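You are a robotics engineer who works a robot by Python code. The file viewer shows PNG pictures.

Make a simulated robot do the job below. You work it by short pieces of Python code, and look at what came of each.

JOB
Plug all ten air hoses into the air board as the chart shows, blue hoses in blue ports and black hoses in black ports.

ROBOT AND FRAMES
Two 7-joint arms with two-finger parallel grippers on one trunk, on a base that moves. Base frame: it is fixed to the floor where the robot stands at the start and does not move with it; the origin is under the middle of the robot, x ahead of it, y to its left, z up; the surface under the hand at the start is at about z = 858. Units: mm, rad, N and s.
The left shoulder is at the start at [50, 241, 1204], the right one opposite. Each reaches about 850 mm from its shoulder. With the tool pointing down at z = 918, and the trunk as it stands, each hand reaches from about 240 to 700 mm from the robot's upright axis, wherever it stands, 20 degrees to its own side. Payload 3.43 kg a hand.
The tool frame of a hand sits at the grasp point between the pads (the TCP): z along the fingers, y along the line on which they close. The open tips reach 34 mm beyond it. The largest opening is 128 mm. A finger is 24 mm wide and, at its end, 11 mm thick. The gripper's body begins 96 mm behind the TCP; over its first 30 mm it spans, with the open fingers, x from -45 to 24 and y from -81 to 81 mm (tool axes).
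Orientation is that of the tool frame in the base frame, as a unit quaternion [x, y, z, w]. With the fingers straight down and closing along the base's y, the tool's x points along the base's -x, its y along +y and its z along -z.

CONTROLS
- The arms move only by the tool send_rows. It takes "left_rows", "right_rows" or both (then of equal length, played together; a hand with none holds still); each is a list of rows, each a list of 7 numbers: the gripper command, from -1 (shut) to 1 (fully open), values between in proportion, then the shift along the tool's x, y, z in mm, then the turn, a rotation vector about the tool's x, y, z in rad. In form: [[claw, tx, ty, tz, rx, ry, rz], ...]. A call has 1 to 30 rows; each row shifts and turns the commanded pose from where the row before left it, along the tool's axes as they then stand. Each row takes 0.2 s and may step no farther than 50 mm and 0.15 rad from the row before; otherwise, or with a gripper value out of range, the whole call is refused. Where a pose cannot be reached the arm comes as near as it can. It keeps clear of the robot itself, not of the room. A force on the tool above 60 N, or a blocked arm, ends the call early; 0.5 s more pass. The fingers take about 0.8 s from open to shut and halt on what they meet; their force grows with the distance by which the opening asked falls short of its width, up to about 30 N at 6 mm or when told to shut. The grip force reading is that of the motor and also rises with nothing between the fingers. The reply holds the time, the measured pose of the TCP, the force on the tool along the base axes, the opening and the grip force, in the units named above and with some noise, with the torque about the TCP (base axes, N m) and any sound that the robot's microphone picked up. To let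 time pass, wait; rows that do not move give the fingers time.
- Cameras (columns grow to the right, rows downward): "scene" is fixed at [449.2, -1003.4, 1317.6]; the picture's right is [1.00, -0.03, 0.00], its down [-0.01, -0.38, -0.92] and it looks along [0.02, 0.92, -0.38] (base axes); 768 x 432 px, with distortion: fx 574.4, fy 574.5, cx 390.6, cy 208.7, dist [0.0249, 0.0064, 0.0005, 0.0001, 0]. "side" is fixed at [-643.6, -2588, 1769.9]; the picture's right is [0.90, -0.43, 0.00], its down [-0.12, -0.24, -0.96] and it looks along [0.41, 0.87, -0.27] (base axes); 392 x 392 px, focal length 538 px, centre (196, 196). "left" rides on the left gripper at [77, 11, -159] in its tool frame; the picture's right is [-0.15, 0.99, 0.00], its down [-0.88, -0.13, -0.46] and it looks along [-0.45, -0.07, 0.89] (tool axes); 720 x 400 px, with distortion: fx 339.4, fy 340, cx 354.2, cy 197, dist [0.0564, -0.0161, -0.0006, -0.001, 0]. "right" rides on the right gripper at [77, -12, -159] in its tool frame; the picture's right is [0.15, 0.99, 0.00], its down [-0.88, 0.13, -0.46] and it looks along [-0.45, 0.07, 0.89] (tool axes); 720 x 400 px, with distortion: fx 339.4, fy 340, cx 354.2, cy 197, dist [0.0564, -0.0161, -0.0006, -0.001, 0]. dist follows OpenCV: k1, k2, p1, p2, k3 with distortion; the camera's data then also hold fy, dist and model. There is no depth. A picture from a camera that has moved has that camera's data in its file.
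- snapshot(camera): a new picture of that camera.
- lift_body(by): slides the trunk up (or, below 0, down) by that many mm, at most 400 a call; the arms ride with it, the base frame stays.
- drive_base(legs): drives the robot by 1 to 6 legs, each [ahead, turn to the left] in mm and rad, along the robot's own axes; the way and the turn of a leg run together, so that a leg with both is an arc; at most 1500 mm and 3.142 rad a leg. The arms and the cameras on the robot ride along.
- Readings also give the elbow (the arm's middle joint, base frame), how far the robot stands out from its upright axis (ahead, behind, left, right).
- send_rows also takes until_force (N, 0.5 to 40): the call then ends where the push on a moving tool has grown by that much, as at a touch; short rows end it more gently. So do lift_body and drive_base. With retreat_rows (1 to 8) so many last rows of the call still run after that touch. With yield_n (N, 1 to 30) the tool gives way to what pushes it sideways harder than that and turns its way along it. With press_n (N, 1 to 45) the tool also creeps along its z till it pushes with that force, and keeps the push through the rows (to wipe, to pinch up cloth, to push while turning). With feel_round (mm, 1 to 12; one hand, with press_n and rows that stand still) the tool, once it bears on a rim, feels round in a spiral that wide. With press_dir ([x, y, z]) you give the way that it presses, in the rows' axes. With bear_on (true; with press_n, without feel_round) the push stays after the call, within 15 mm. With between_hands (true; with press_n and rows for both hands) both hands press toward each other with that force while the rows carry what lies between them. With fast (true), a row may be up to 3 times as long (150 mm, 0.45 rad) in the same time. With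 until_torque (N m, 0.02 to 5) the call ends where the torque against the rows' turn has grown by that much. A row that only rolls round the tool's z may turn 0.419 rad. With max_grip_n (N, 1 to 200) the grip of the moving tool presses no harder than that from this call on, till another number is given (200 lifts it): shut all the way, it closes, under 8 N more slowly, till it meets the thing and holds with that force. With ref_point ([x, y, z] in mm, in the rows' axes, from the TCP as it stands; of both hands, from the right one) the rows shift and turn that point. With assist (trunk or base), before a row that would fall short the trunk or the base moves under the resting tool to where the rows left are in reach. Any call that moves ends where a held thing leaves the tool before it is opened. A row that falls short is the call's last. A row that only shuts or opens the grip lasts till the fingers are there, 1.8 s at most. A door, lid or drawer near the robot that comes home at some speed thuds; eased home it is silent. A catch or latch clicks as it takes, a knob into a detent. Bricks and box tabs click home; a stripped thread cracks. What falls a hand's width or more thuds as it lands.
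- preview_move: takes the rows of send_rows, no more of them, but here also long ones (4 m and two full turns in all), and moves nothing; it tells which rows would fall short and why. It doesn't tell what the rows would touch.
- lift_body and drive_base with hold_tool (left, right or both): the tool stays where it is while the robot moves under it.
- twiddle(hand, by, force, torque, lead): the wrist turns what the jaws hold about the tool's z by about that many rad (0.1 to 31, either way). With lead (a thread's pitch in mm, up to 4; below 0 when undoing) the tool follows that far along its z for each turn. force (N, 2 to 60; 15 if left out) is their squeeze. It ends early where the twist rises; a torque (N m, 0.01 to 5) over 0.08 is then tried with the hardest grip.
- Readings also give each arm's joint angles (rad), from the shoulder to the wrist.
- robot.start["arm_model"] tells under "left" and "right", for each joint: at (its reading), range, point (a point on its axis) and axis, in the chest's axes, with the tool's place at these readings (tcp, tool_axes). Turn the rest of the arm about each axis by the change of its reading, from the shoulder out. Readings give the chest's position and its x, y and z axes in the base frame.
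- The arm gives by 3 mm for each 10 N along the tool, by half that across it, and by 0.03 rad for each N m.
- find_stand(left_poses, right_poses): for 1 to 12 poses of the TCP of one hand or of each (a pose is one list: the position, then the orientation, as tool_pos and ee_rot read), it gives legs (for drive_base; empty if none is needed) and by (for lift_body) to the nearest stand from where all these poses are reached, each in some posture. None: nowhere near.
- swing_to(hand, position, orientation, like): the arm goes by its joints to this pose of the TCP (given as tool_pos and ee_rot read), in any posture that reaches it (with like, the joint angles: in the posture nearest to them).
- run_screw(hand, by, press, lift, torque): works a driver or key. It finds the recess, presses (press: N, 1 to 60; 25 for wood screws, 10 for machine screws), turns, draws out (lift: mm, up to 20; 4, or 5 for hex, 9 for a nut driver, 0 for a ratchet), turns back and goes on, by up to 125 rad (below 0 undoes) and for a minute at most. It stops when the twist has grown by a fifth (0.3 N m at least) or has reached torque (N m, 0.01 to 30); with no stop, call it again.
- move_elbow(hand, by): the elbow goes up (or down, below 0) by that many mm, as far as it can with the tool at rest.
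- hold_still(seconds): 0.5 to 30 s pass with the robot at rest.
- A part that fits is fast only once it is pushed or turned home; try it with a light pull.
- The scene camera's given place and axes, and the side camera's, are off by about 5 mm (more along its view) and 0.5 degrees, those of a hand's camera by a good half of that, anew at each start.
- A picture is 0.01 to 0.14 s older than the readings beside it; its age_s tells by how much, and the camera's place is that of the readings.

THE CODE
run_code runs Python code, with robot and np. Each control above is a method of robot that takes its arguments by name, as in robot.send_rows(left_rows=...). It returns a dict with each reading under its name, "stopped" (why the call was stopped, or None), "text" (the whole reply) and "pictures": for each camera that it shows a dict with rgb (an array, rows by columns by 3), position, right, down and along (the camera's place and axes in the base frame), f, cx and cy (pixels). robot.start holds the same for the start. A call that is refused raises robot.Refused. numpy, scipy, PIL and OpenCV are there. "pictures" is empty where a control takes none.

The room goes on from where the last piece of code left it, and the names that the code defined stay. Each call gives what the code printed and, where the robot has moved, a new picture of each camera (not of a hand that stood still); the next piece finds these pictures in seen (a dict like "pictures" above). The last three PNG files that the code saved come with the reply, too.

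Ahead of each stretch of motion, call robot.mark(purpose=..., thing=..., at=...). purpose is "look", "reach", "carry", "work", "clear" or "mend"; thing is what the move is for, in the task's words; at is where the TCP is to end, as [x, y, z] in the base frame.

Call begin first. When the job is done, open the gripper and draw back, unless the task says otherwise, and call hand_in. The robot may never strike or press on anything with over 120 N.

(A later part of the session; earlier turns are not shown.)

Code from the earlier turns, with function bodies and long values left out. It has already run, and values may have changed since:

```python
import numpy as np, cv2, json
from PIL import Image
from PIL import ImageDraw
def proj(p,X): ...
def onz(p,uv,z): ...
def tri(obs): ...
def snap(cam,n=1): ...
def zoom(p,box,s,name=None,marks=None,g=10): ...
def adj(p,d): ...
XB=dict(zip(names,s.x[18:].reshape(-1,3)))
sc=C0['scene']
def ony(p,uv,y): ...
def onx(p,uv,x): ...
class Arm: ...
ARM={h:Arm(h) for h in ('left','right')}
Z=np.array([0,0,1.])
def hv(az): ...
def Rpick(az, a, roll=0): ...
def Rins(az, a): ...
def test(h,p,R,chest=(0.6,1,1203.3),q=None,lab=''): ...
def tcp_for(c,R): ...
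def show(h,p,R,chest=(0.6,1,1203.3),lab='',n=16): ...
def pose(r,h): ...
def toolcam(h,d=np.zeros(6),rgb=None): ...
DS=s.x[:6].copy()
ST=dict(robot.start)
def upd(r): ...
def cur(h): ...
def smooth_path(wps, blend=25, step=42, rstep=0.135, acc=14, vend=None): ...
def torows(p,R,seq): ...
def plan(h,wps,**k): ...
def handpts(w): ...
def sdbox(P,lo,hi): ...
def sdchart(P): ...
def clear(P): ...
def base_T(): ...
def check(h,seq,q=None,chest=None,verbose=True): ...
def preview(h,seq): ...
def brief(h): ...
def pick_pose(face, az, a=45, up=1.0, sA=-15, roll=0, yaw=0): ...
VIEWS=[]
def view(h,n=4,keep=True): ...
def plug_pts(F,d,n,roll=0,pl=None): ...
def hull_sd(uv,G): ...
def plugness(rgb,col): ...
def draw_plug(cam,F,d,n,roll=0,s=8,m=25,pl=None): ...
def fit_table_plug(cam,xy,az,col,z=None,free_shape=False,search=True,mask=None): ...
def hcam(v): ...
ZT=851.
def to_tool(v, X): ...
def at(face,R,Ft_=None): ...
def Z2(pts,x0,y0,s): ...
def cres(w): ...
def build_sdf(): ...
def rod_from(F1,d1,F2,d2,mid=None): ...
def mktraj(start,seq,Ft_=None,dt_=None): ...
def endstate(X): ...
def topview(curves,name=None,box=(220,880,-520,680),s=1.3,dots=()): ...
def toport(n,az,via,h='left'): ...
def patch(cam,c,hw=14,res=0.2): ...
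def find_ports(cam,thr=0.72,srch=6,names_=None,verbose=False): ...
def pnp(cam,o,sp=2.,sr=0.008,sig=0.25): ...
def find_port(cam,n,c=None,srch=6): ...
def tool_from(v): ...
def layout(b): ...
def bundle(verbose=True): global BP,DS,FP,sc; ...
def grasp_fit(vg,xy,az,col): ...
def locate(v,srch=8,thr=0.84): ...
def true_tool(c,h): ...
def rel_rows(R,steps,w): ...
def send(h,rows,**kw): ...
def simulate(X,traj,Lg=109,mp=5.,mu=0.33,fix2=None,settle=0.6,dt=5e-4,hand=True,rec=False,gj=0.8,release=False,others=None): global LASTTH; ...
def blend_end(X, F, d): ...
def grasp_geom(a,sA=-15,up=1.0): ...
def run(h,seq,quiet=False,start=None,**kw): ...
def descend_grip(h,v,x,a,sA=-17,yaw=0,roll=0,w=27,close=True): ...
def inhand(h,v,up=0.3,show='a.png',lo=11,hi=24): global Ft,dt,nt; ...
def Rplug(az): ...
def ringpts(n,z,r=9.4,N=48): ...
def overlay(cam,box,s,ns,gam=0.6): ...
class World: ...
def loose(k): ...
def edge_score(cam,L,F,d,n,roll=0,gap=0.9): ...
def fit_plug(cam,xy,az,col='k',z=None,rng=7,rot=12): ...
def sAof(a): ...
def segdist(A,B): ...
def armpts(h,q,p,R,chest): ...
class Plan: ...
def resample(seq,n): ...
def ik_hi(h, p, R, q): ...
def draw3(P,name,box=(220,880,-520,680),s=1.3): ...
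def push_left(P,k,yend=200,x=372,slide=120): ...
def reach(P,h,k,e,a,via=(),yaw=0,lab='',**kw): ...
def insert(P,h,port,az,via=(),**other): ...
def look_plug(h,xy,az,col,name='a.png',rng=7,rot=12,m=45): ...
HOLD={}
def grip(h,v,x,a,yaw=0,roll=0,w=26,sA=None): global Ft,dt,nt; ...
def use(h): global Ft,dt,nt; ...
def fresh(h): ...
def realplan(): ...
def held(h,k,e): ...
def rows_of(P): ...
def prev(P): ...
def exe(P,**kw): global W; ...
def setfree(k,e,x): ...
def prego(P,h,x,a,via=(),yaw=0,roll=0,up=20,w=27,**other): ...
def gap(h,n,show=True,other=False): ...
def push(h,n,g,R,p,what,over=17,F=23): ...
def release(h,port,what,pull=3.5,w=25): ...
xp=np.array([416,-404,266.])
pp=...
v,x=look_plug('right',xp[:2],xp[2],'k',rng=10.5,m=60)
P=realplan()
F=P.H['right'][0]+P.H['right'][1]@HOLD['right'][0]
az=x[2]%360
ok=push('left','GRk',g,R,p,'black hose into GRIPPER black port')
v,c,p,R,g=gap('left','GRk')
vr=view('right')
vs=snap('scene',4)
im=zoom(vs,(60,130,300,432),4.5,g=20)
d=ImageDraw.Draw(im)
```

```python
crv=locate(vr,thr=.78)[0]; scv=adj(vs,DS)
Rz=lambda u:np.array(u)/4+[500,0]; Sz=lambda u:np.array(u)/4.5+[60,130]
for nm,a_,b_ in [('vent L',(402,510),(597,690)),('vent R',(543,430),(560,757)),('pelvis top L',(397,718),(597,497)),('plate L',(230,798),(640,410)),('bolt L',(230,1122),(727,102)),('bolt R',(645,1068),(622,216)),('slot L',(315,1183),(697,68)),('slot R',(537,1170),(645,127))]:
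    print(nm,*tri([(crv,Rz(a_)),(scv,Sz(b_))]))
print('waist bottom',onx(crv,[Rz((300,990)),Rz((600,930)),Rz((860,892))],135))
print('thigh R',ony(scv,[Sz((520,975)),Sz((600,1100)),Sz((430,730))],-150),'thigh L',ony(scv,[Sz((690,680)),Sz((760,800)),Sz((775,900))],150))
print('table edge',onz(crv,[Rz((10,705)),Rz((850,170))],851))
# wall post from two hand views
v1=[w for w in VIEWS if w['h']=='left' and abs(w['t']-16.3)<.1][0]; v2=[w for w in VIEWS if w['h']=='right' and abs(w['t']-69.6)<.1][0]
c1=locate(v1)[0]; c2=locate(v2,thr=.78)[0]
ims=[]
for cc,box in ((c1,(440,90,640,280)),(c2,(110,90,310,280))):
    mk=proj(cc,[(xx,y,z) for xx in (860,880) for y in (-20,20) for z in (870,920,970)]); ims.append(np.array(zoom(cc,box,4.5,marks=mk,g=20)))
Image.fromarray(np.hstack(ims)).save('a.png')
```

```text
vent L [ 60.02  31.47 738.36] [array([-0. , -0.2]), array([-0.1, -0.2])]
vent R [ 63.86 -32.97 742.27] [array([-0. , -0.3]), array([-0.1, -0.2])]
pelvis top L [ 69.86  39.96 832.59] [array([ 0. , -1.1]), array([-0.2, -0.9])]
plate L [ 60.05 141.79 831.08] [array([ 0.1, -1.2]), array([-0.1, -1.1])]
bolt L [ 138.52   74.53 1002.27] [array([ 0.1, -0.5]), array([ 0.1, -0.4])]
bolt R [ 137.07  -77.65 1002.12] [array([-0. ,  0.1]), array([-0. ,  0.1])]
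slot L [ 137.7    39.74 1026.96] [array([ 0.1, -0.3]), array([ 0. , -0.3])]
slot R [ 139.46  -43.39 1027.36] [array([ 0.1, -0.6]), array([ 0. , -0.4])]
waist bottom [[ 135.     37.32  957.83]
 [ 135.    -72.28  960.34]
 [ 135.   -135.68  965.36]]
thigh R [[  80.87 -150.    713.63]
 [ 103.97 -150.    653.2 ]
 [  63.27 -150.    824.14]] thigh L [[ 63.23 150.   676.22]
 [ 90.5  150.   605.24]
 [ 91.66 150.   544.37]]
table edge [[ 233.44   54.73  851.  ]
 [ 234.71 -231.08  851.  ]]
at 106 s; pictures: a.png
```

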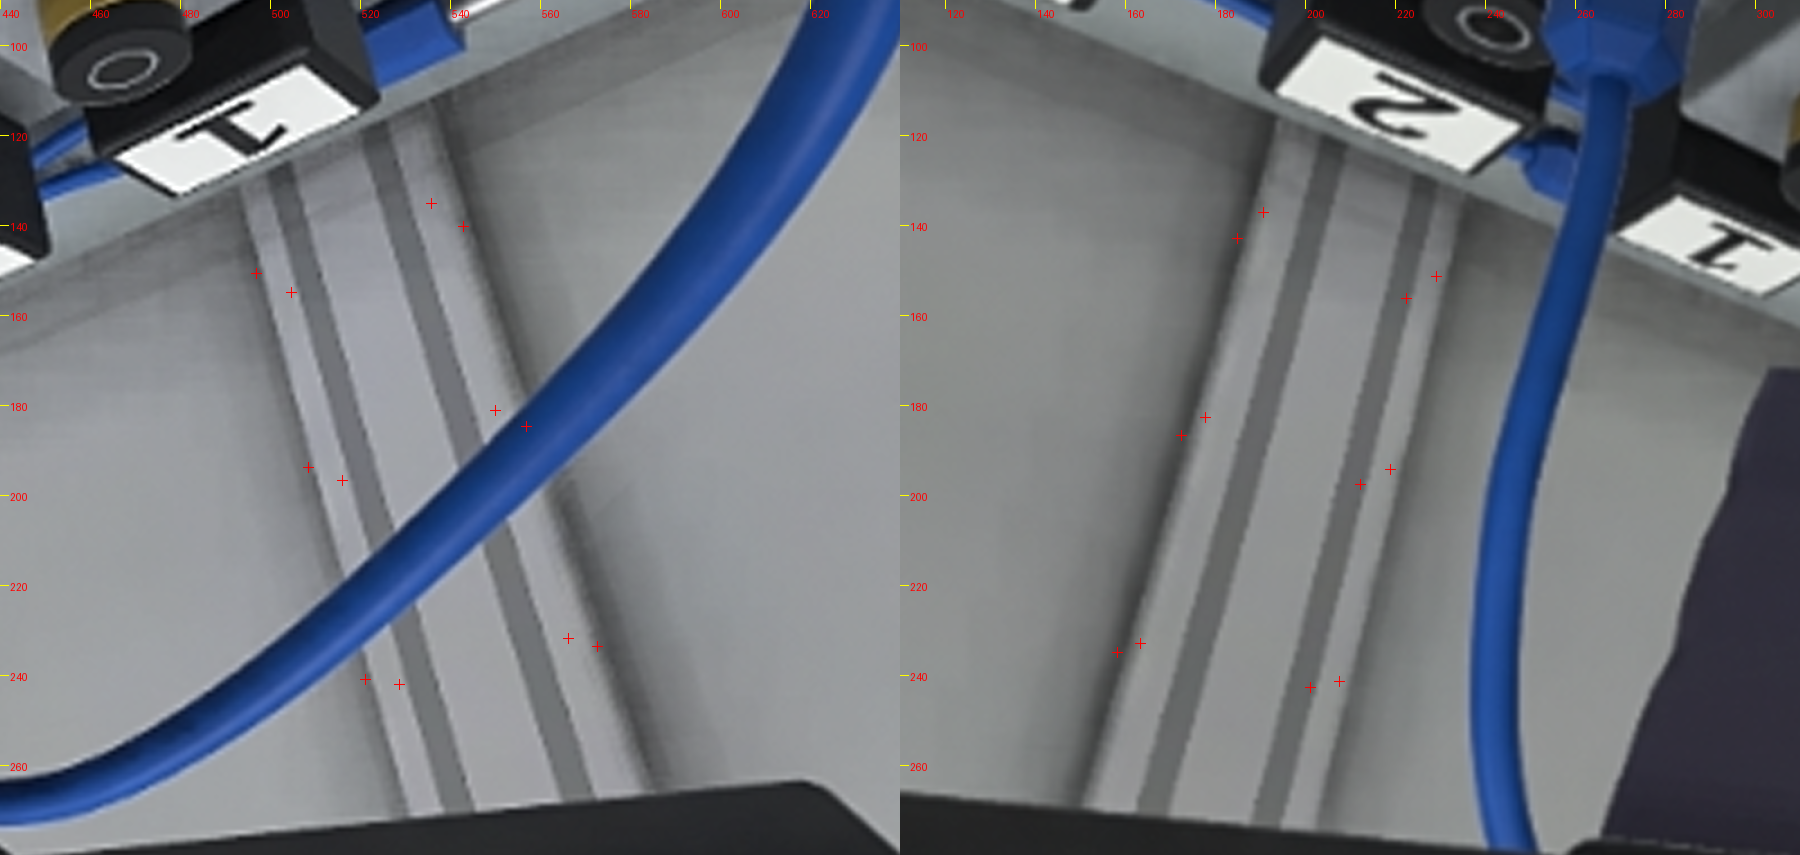

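```python
w_=[w for w in VIEWS if w['h']=='left' and abs(w['t']-87.5)<.15][0]; print('table edge',onz(hcam(w_),[(94,50),(101,300)],851))
def clear(P):
    return dict(table=sdbox(P,(238,-1700,770),(840,1800,ZT)),board=sdbox(P,(451,-358,840),(752,183,858)),act=sdbox(P,(470,-325,840),(568,152,903)),
      valves=sdbox(P,(628,-228,840),(745,55,905)),chart=sdchart(P),wall=np.minimum(876-P[:,0],sdbox(P,(859,-22,0),(900,22,2000))))
P=realplan()
reach(P,'left','K2',0,36,via=[P.back('left',65,10),((380,20,965),Rpick(120,0),27)])
F,az=P.plug_of('K2',0)
P.go('left up',left=[P.tilt('left',F+[0,-5,25],az,5),P.tilt('left',F+[5,-35,55],az,50),P.up('left',(345,-20,930),110)])
P.drive(95)
insert(P,'right','V1k',273,[P.up('right',(690,-110,1010),275),P.up('right',(697,-10,985),273),P.up('right',(694,20,945),273)])
draw3(P,'a.png',box=(220,880,-520,420),s=1.4)
F,az=P.plug_of('K2',1)
reach(P,'right','K2',1,45,via=[P.back('right',70,0),((640,-230,1030),Rins(270,55),27),((450,-370,1000),Rpick(265,0),27)])
F,az=P.plug_of('K2',1)
insert(P,'left','CLk',180,[P.up('left',(500,90,945),170)],right=[P.tilt('right',F+[0,5,30],az,5),P.tilt('right',F+[40,110,130],az,50),P.up('right',(520,-80,1090),270)])
P.go('left back',left=[P.back('left',50,5),((430,250,1020),Rpick(130,-10),28),((360,480,1000),Rpick(95,20),28)])
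insert(P,'right','V2k',268,[P.up('right',(620,-75,1120),270),P.up('right',(705,-70,1060),270),P.up('right',(697,-50,960),268)])
P.go('right back',right=[P.back('right',70,0)],settle=1.2)
draw3(P,'b.png',box=(220,880,-520,420),s=1.4); P4=P.copy()
```

```text
table edge [[236.76 231.06 851.  ]
 [236.    33.47 851.  ]]
[reach K2+] 20 rows left: err 0.000 marg 0.16 q [ 1.56 -0.25 -1.98  1.44  1.72 -1.79  0.15] arms 151 {}
   K1: moved 13 hand 0 tens 0 twist -67
[left up] 15 rows left: err 0.000 marg 0.08 q [ 1.27  0.95 -1.71  2.43  0.71 -0.58  0.56] arms 156 {}
   K1: moved 0 hand 0 tens 0 twist -67
   K2: moved 143 hand 0 tens 4 free- (array([ 353., -423.,  857.]), -89, 0)
   K1: moved 95 hand 0 tens 0 twist -26
   K2: moved 95 hand 0 tens 4 free- (array([ 348., -410.,  857.]), -106, 0)
[to V1k] 10 rows right: err 0.000 marg 0.27 q [ 1.6   0.26 -1.95  0.89  2.6  -1.02 -1.35] arms 203 {}
   B2: moved 70 hand 0 tens 0 twist 113
   K1: moved 269 hand 0 tens 0 twist 131
   K2: moved 1 hand 0 tens 3 free- (array([ 349., -410.,  857.]), -105, 0)
   B1: moved 34 hand 0 tens 0 twist 1
[reach K2-] 21 rows right: err 0.000 marg 0.07 q [ 1.53  0.93 -2.14  2.25  1.23 -1.91  0.11] arms 167 {}
   B2: moved 19 hand 0 tens 0 twist 108
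   K1: moved 15 hand 0 tens 0 twist 133
   K2: moved 0 hand 0 tens 3 free- (array([ 349., -410.,  857.]), -105, 0)
[to CLk] 16 rows left: err 0.139 marg 0.03 q [ 1.64  0.45 -2.1   2.4   0.4  -1.66  2.13] right: err 0.000 marg 0.08 q [ 1.97  1.   -1.79  1.9   2.36 -1.03 -0.83] arms 146 {'l-body-trunk': -5}
   K2: moved 439 hand 0 tens 1 twist -57
[left back] 19 rows left: err 0.137 marg 0.03 q [ 1.62  1.76 -1.54  2.34  1.34 -1.85 -0.94] arms 157 {'l-body-trunk': 8}
   K2: moved 1 hand 0 tens 0 twist -55
[to V2k] 11 rows right: err 0.000 marg 0.23 q [ 1.62  0.45 -1.96  1.06  2.6  -0.95 -1.35] arms 372 {}
   K2: moved 243 hand 0 tens 0 twist 36
[right back] 5 rows right: err 0.000 marg 0.26 q [ 1.67  0.56 -1.95  1.09  2.6  -1.03 -1.38] arms 372 {}
at 106 s; pictures: a.png, b.png
```

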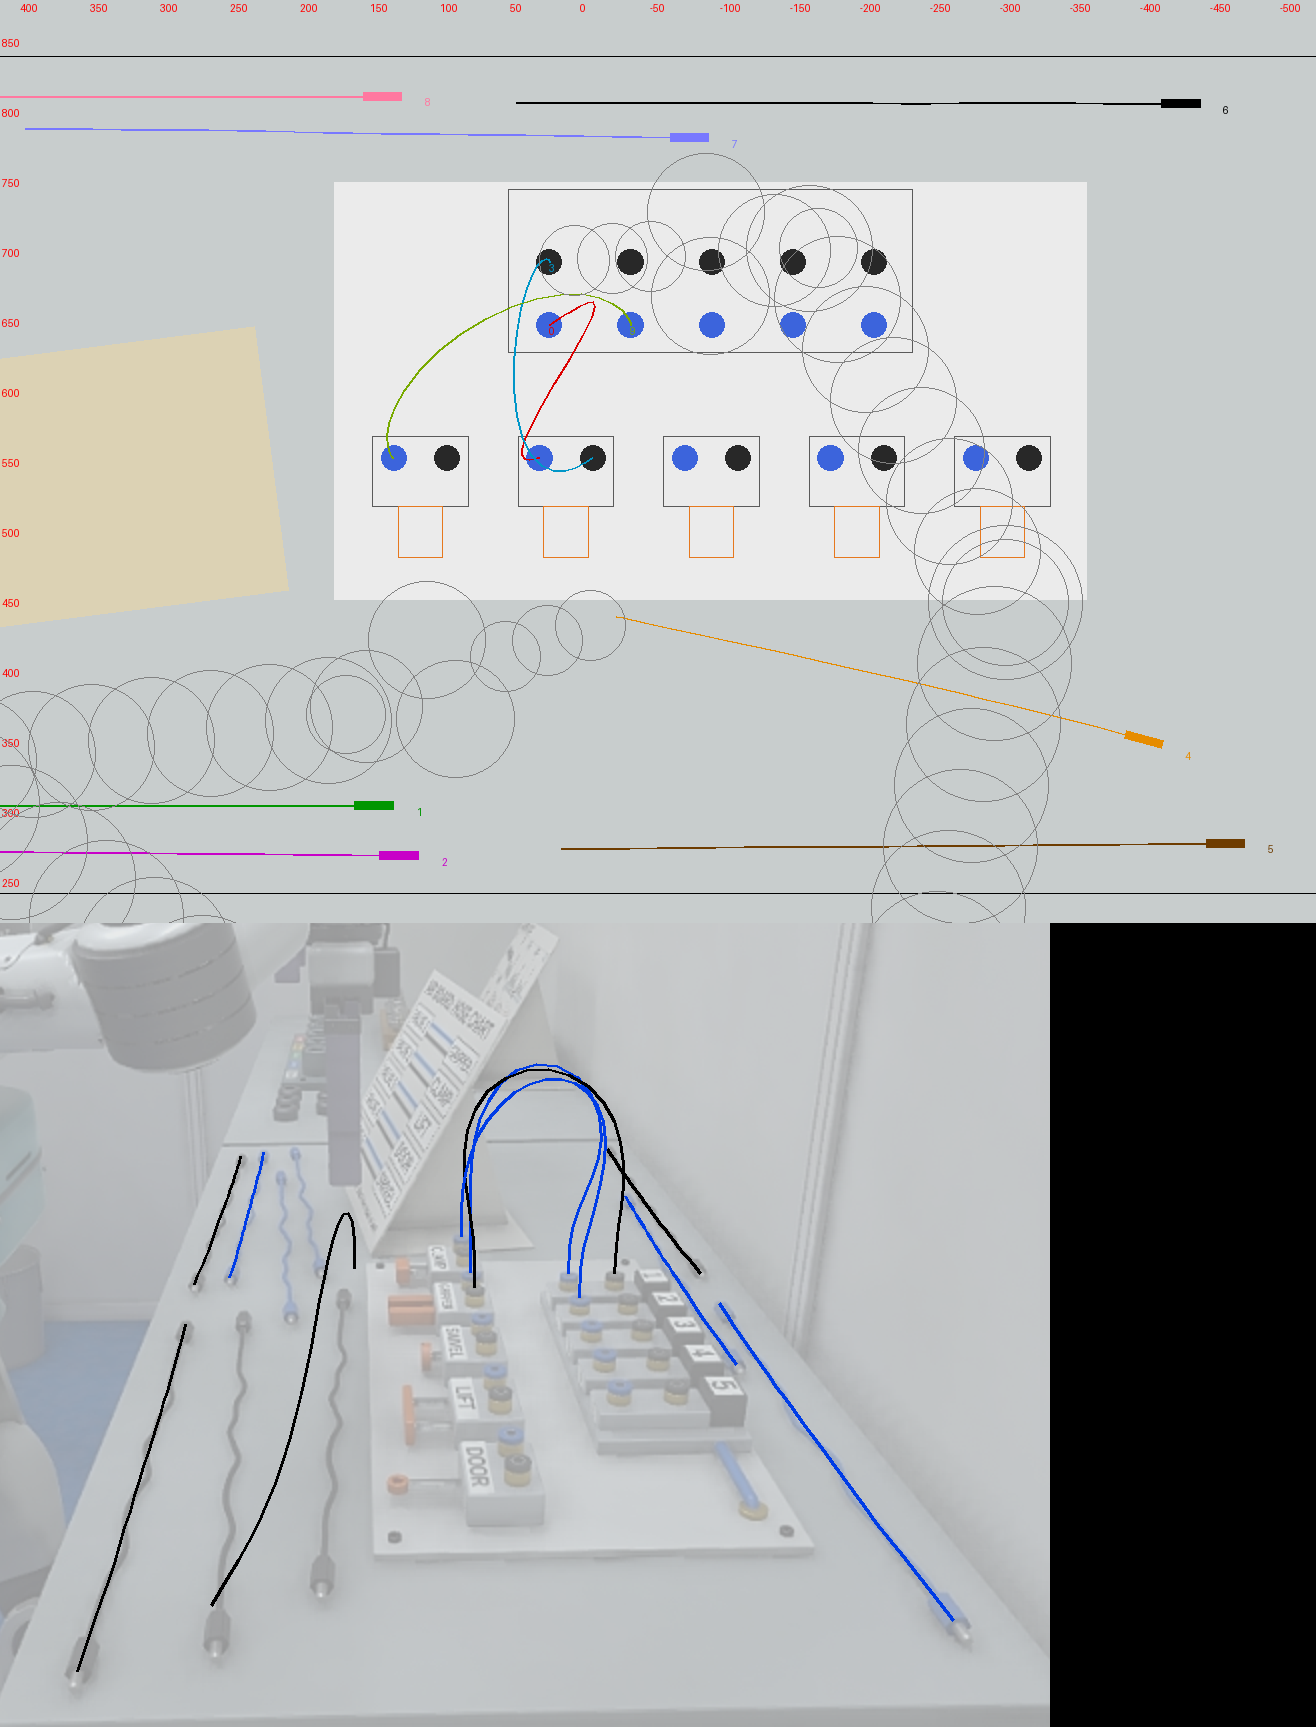

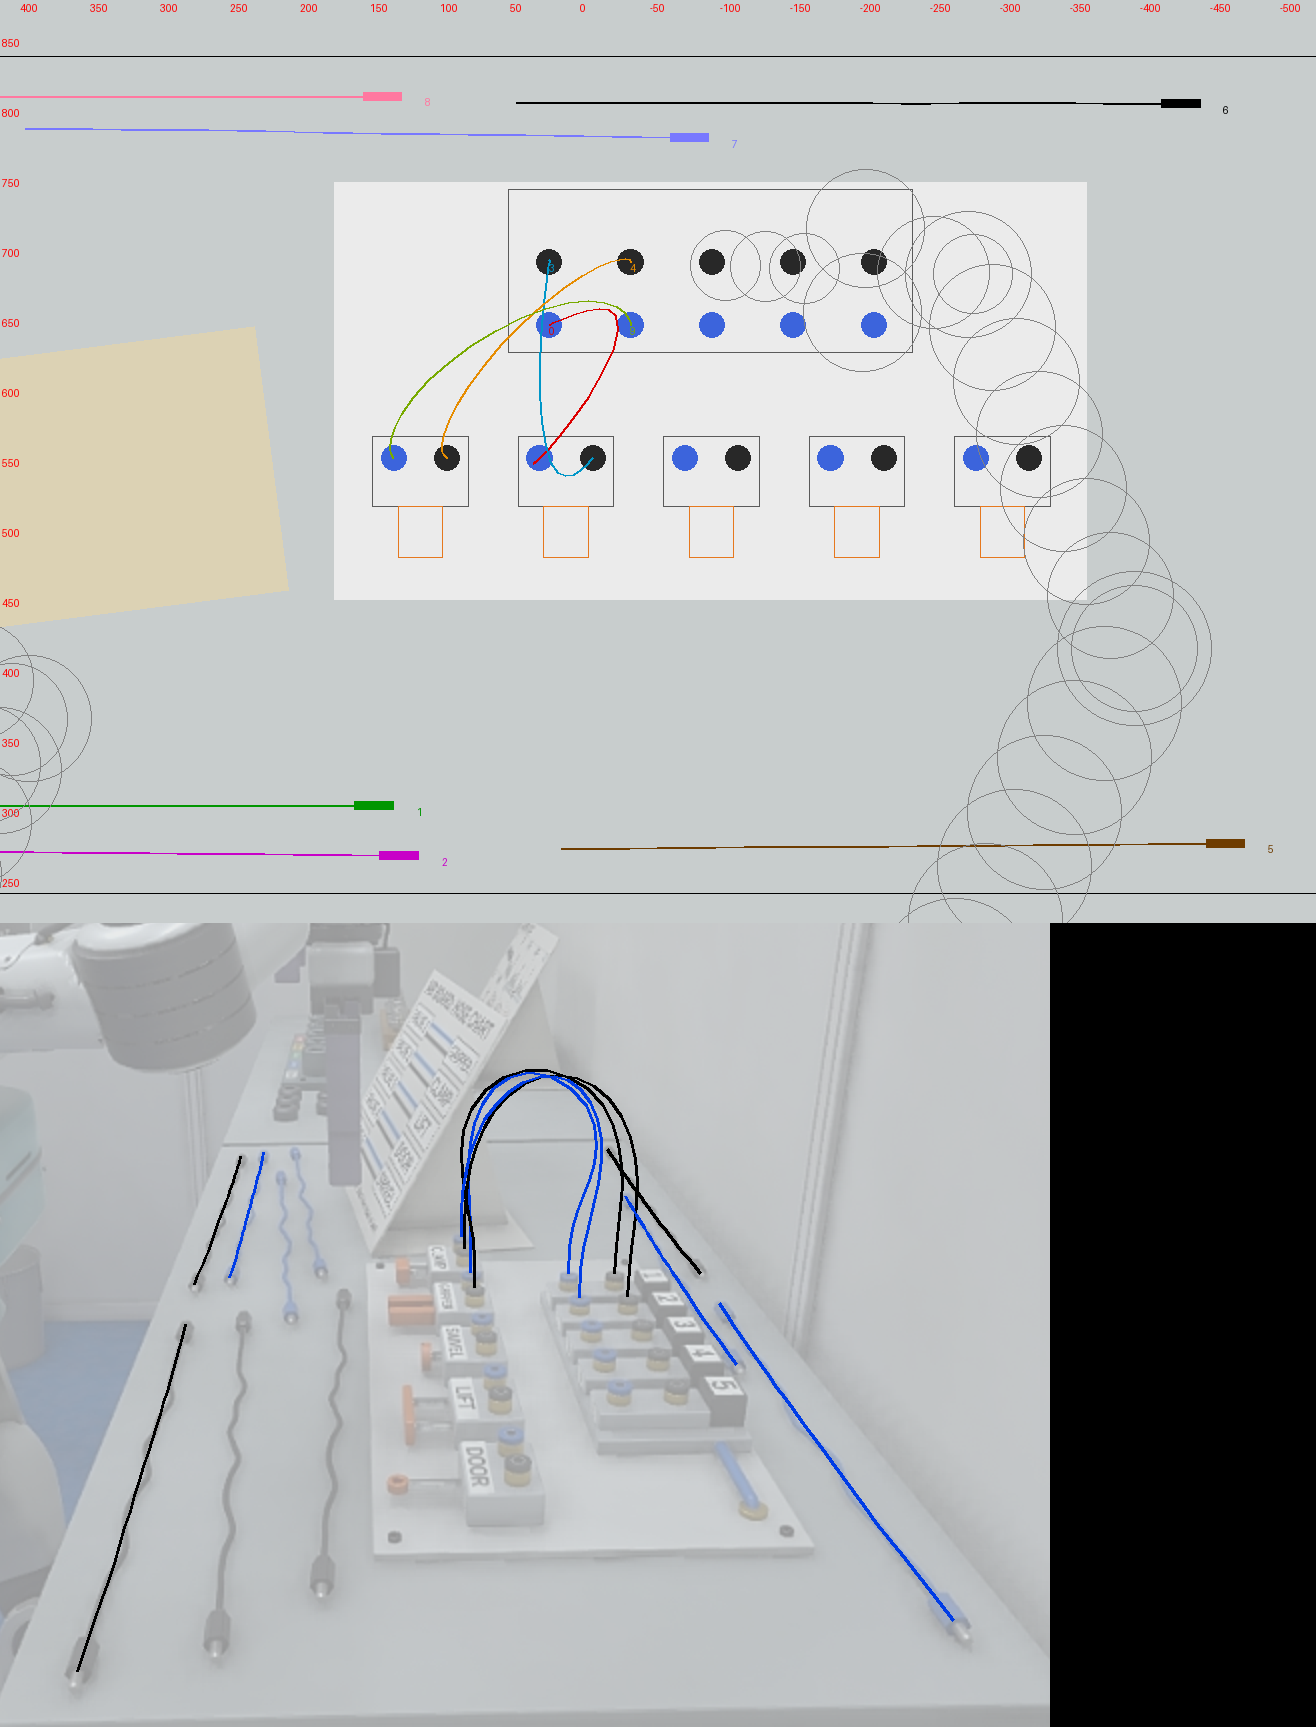

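```python
import inspect, time
names=[k for k,v in globals().items() if callable(v) and getattr(v,'__module__',None) in (None,'__main__','builtins') or inspect.isfunction(v) or inspect.isclass(v)]
s1=snap('scene',3); Image.fromarray(s1['rgb'].astype(np.uint8)).resize((1536,864),Image.LANCZOS).save('a.png')
s2=snap('side',3); Image.fromarray(s2['rgb'].astype(np.uint8)).resize((980,980),Image.LANCZOS).save('b.png')
P=realplan(); draw3(P,'c.png')
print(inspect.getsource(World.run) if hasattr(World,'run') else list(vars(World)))
```

```text
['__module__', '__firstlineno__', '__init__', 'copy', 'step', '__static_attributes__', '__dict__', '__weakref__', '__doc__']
at 106 s; pictures: a.png, b.png, c.png
```

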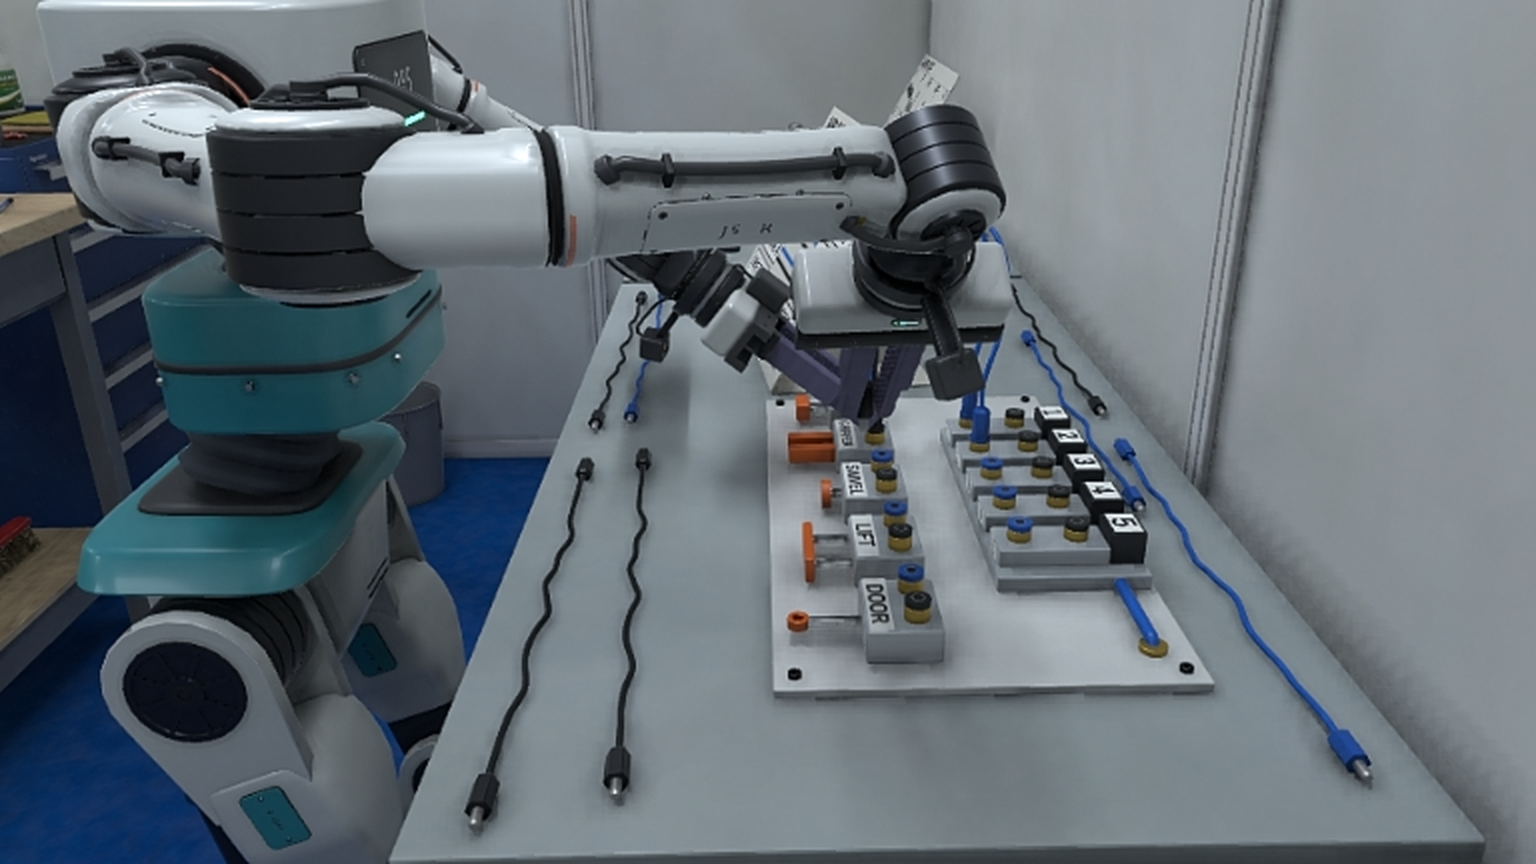

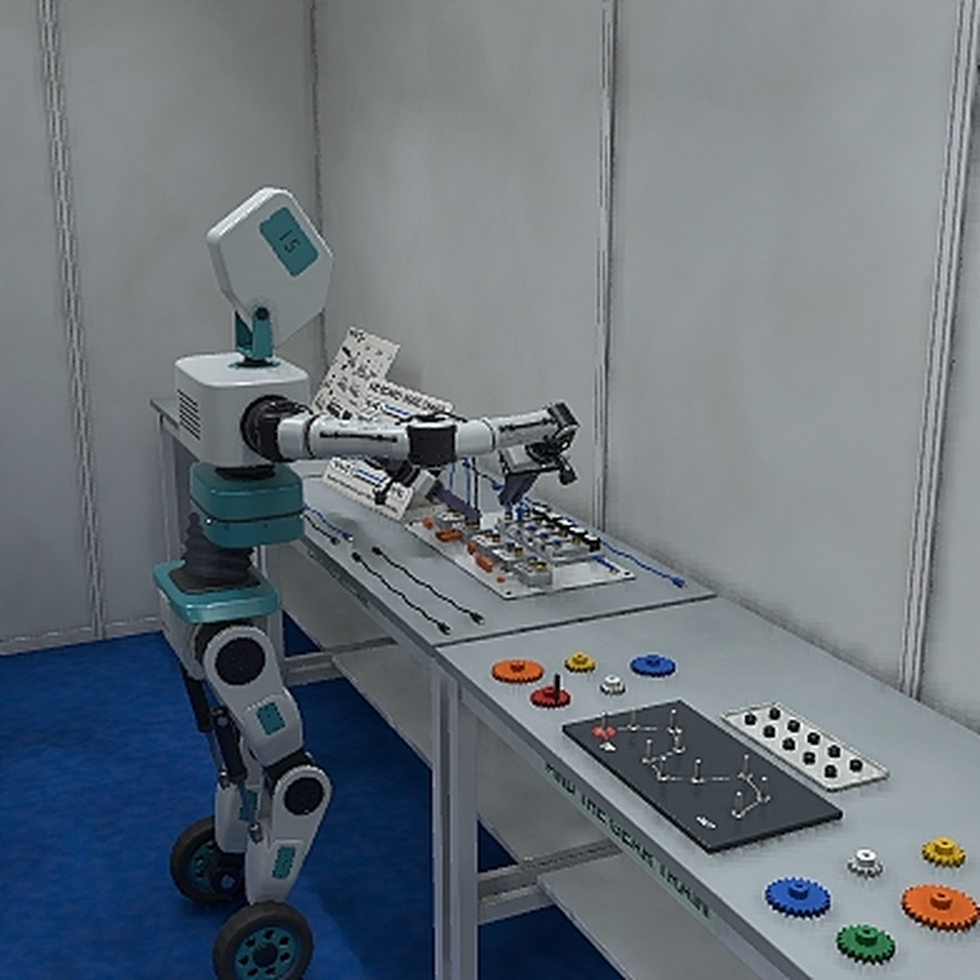

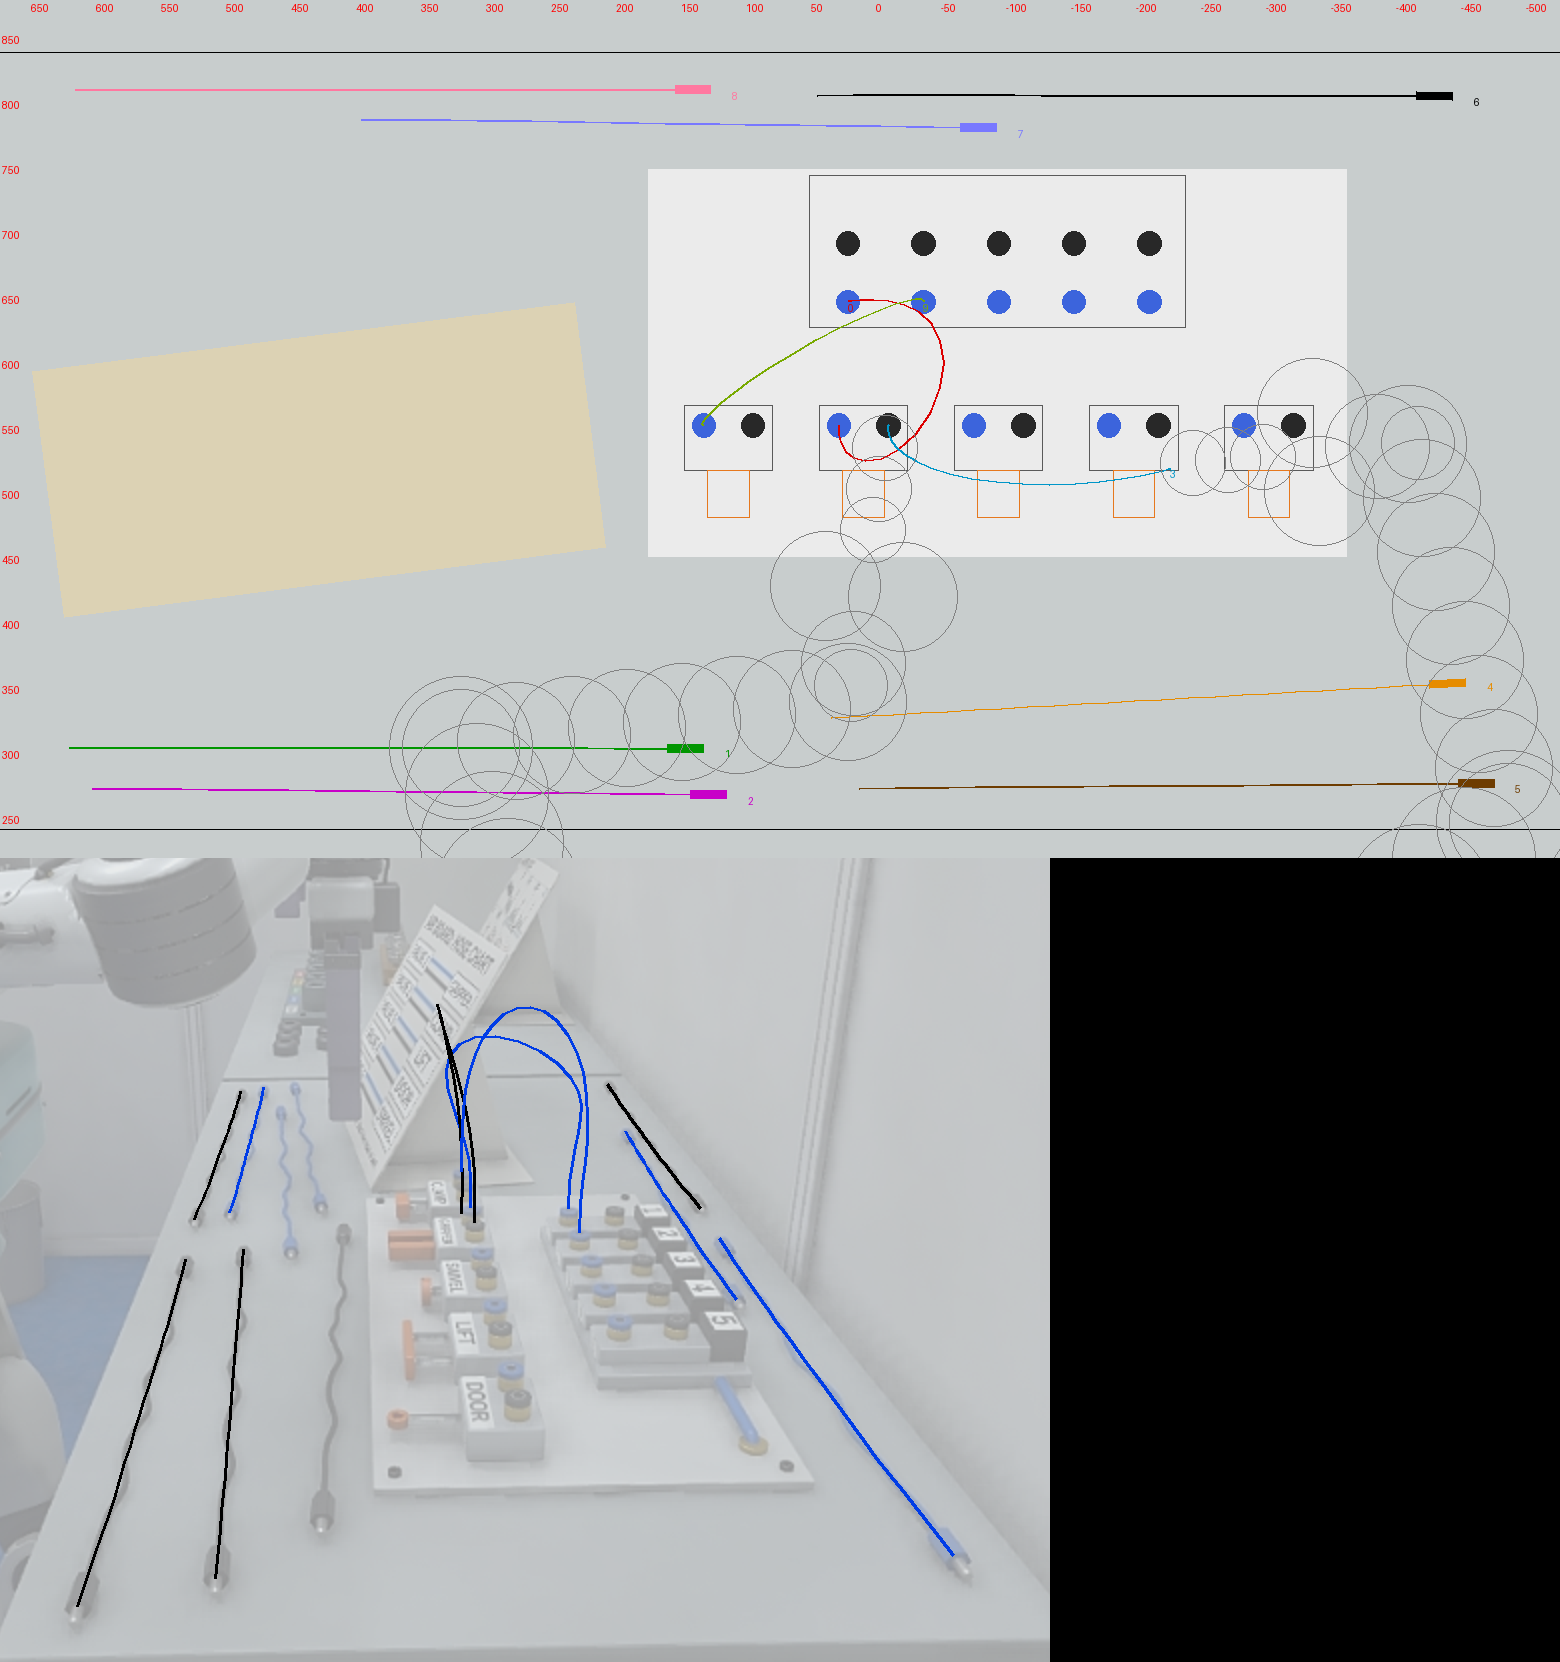

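```python
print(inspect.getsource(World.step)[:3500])
def feas(h,F,az,a,dx,q0=None,dz=0):
    Fa,da=grasp_geom(a,sAof(a),0.3); R=Rins(az,a); p=at(F,R,Fa); c=np.array([dx,0,1203.2+dz])
    q=np.array(ST[h+'_joint angles']) if q0 is None else q0
    for _ in range(4): q,e=ARM[h].ik(p-c,R,q,(0,0,0),pull=0.05,it=40,marg=0.03)
    Hh=handpts(15)@R.T+p; cl=clear(Hh[80:]); tr=sdbox(Hh[80:]-c,(-150,-135,-270),(140,135,120)).min()
    Ps=ARM[h].fk(q,(0,0,0))[2]; ws=np.linalg.norm(Ps[5]-Ps[1])
    return e,ARM[h].margin(q),cl['chart'].min(),tr,cl['wall'].min(),ws,q
for dx in (60,70,80,95):
    print('dx',dx)
    for port in ('V1k','V2k'):
        print('  ',port,[(az,round(feas('right',XB[port]+Z*24,az,47,dx)[0],3),round(feas('right',XB[port],az,47,dx)[5])) for az in (255,262,268,274,280)])
    for a in (36,42,47):
        out=[]
        for az in (150,160,170,180,195,210):
            f=feas('left',XB['CLk'],az,a,dx); out.append(f'{az}: e{f[0]:.2f} m{f[1]:.2f} ch{f[2]:.0f} tr{f[3]:.0f} ws{f[5]:.0f}')
        print('   CLk a',a,' | '.join(out))
```

```text
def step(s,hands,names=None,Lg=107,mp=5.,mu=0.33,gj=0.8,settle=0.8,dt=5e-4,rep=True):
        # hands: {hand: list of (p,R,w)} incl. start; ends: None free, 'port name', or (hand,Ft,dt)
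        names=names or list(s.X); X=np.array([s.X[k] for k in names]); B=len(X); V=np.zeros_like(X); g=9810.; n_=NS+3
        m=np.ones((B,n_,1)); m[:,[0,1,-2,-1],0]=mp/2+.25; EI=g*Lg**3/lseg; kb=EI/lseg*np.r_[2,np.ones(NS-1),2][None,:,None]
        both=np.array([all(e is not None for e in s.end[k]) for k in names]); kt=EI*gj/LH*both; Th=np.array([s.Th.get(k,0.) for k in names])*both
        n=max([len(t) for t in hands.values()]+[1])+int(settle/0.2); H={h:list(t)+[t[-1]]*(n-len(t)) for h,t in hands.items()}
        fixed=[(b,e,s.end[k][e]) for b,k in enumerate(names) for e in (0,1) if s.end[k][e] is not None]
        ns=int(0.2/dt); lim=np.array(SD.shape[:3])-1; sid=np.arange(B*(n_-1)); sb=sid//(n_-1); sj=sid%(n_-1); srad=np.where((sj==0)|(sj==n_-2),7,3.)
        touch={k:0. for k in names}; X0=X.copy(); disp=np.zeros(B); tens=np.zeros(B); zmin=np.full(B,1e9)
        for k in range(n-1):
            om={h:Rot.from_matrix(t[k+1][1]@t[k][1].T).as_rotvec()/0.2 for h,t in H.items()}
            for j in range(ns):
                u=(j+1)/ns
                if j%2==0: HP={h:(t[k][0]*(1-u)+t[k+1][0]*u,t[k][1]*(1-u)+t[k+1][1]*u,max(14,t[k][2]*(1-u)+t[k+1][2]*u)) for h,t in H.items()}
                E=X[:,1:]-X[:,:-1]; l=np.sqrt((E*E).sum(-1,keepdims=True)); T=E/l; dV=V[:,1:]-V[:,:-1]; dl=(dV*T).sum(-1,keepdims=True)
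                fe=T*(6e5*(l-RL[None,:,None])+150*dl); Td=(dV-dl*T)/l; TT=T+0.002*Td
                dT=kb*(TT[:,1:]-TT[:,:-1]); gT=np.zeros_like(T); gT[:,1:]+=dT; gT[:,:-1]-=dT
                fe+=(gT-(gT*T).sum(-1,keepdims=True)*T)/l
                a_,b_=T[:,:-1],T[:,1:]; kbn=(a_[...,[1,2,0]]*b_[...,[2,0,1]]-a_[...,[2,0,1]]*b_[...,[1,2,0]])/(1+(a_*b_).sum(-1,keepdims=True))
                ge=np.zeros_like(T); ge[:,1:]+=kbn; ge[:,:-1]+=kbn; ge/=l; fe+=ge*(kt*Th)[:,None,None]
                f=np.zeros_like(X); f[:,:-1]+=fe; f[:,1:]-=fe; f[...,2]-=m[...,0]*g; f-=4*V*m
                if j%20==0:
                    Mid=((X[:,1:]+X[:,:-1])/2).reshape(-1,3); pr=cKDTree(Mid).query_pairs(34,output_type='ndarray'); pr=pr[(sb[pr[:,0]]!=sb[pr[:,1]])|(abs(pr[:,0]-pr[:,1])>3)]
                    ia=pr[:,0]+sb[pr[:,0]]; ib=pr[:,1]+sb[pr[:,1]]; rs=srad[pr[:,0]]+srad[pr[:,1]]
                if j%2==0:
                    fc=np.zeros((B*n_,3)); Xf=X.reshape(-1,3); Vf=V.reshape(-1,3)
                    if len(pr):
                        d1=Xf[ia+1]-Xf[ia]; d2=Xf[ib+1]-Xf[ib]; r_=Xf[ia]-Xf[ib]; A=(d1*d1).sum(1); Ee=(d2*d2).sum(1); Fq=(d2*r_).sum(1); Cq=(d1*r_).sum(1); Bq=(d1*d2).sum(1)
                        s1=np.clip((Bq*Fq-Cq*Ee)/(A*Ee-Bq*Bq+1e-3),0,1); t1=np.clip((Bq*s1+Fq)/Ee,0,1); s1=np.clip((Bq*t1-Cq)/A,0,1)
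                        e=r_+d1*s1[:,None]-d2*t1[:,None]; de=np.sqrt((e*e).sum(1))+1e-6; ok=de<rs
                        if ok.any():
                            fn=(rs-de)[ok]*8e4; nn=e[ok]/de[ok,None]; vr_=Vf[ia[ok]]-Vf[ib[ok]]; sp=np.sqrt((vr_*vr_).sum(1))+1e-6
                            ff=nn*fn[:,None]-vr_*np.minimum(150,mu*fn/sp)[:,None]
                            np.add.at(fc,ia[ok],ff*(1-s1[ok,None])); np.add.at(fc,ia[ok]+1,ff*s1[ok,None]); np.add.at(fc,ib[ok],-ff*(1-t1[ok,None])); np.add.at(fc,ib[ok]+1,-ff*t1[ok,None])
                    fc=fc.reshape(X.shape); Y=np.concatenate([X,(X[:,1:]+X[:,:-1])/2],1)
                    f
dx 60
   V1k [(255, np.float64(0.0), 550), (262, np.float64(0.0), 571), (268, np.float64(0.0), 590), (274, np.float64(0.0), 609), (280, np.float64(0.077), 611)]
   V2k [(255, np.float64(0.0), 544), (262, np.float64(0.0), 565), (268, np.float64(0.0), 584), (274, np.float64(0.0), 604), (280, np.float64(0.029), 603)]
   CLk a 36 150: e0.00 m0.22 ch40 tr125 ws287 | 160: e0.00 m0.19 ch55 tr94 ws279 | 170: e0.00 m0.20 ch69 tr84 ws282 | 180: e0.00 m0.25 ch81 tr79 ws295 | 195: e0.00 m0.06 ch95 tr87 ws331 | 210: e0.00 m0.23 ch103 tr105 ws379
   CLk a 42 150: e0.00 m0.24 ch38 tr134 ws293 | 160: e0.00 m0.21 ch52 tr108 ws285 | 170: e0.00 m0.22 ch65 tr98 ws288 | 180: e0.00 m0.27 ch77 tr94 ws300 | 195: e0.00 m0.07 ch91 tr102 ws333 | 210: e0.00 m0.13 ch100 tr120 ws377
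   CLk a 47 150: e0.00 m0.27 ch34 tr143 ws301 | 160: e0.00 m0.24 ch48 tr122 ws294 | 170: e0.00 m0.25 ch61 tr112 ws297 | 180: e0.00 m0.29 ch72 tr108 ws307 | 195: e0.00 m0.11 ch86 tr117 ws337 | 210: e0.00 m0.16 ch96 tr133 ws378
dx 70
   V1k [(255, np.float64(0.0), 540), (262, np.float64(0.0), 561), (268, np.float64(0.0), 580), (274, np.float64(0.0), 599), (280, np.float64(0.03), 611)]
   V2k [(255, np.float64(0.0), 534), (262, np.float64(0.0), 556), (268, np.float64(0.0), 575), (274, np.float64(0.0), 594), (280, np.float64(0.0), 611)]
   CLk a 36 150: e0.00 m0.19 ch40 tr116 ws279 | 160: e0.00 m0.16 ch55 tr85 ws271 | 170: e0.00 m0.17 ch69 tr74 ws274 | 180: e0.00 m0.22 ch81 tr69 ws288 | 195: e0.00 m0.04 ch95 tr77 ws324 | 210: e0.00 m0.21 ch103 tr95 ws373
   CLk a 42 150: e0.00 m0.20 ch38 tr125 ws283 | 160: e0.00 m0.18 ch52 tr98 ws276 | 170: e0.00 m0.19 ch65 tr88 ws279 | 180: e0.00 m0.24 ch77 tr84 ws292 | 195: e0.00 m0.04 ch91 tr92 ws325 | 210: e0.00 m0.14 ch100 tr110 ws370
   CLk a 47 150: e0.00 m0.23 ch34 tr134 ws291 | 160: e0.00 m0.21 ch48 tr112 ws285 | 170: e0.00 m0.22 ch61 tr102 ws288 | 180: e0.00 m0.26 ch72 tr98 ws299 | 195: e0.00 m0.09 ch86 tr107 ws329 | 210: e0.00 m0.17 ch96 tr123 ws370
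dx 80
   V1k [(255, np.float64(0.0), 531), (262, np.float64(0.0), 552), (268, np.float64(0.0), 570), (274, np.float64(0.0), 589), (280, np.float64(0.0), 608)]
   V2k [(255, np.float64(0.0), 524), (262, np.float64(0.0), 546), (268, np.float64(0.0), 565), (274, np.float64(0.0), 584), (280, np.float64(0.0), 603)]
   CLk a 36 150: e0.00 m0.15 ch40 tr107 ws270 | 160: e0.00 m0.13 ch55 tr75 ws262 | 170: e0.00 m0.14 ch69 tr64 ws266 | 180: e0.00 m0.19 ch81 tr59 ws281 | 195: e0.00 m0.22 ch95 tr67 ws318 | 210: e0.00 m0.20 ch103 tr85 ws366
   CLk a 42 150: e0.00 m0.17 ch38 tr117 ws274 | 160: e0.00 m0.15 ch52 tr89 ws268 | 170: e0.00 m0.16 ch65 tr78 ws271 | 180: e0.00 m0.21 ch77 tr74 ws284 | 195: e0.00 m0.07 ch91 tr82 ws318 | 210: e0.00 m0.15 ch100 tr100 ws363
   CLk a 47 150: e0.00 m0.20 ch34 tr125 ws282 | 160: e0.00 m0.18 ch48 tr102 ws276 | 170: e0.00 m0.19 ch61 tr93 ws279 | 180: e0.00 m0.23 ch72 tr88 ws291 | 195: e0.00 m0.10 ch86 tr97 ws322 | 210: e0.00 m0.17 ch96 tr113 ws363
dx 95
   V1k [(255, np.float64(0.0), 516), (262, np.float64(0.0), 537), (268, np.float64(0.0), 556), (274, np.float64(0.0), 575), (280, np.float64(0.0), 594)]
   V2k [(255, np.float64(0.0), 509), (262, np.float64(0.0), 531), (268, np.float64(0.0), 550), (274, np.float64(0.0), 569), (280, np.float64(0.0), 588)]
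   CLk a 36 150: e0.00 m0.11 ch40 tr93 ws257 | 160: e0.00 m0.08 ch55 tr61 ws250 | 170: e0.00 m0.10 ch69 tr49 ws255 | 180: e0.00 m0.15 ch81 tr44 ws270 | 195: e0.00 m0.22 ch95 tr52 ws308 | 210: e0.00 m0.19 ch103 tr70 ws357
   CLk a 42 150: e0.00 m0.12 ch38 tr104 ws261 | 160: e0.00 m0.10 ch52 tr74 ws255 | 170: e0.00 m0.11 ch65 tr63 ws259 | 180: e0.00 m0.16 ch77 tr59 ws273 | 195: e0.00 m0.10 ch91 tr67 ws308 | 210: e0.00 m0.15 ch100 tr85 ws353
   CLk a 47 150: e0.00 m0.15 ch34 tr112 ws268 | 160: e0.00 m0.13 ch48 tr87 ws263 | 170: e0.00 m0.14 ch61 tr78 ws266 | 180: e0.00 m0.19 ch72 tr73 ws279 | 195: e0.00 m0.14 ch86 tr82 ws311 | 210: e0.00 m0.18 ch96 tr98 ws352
at 106 s; pictures: none, as the robot has not moved
```

```python
t0=time.time()
P=realplan()
reach(P,'left','K2',0,40,via=[P.back('left',65,10),((380,20,965),Rpick(120,0),27)])
F0,az0=P.plug_of('K2',0); print(F0,az0)
P.go('lift',left=[P.tilt('left',F0+Z*20-hv(az0)*8,az0,5),P.up('left',(345,-20,930),az0+200-180 if False else 110)])
P1=P.copy()
P.drive(75)
insert(P,'right','V1k',270,via=[P.up('right',(680,-110,1010),272),P.up('right',(695,-10,985),270),P.up('right',(694,20,945),270)])
P2=P.copy(); draw3(P,'a.png'); print(time.time()-t0)
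```

```text
[reach K2+] 21 rows left: err 0.000 marg 0.10 q [ 1.54 -0.3  -2.    1.36  1.73 -1.84  0.13] arms 141 {}
   K1: moved 13 hand 0 tens 0 twist -67
[327.7   40.38 858.13] 93.37176671891187
[lift] 15 rows left: err 0.000 marg 0.08 q [ 1.36  0.9  -1.75  2.43  0.79 -0.65  0.58] arms 145 {}
   K1: moved 0 hand 0 tens 0 twist -67
   K2: moved 143 hand 0 tens 4 free- (array([ 354., -423.,  857.]), -89, 0)
   K1: moved 75 hand 0 tens 0 twist -34
   K2: moved 75 hand 0 tens 4 free- (array([ 349., -415.,  857.]), -102, 0)
[to V1k] 11 rows right: err 0.000 marg 0.25 q [ 1.59  0.22 -1.95  0.79  2.61 -1.03 -1.34] arms 214 {}
   B2: moved 73 hand 0 tens 0 twist 113
   K1: moved 275 hand 0 tens 0 twist 134
   K2: moved 0 hand 0 tens 3 free- (array([ 349., -415.,  857.]), -102, 0)
   B1: moved 35 hand 0 tens 0 twist 1
9.051857233047485
at 106 s; pictures: a.png
```

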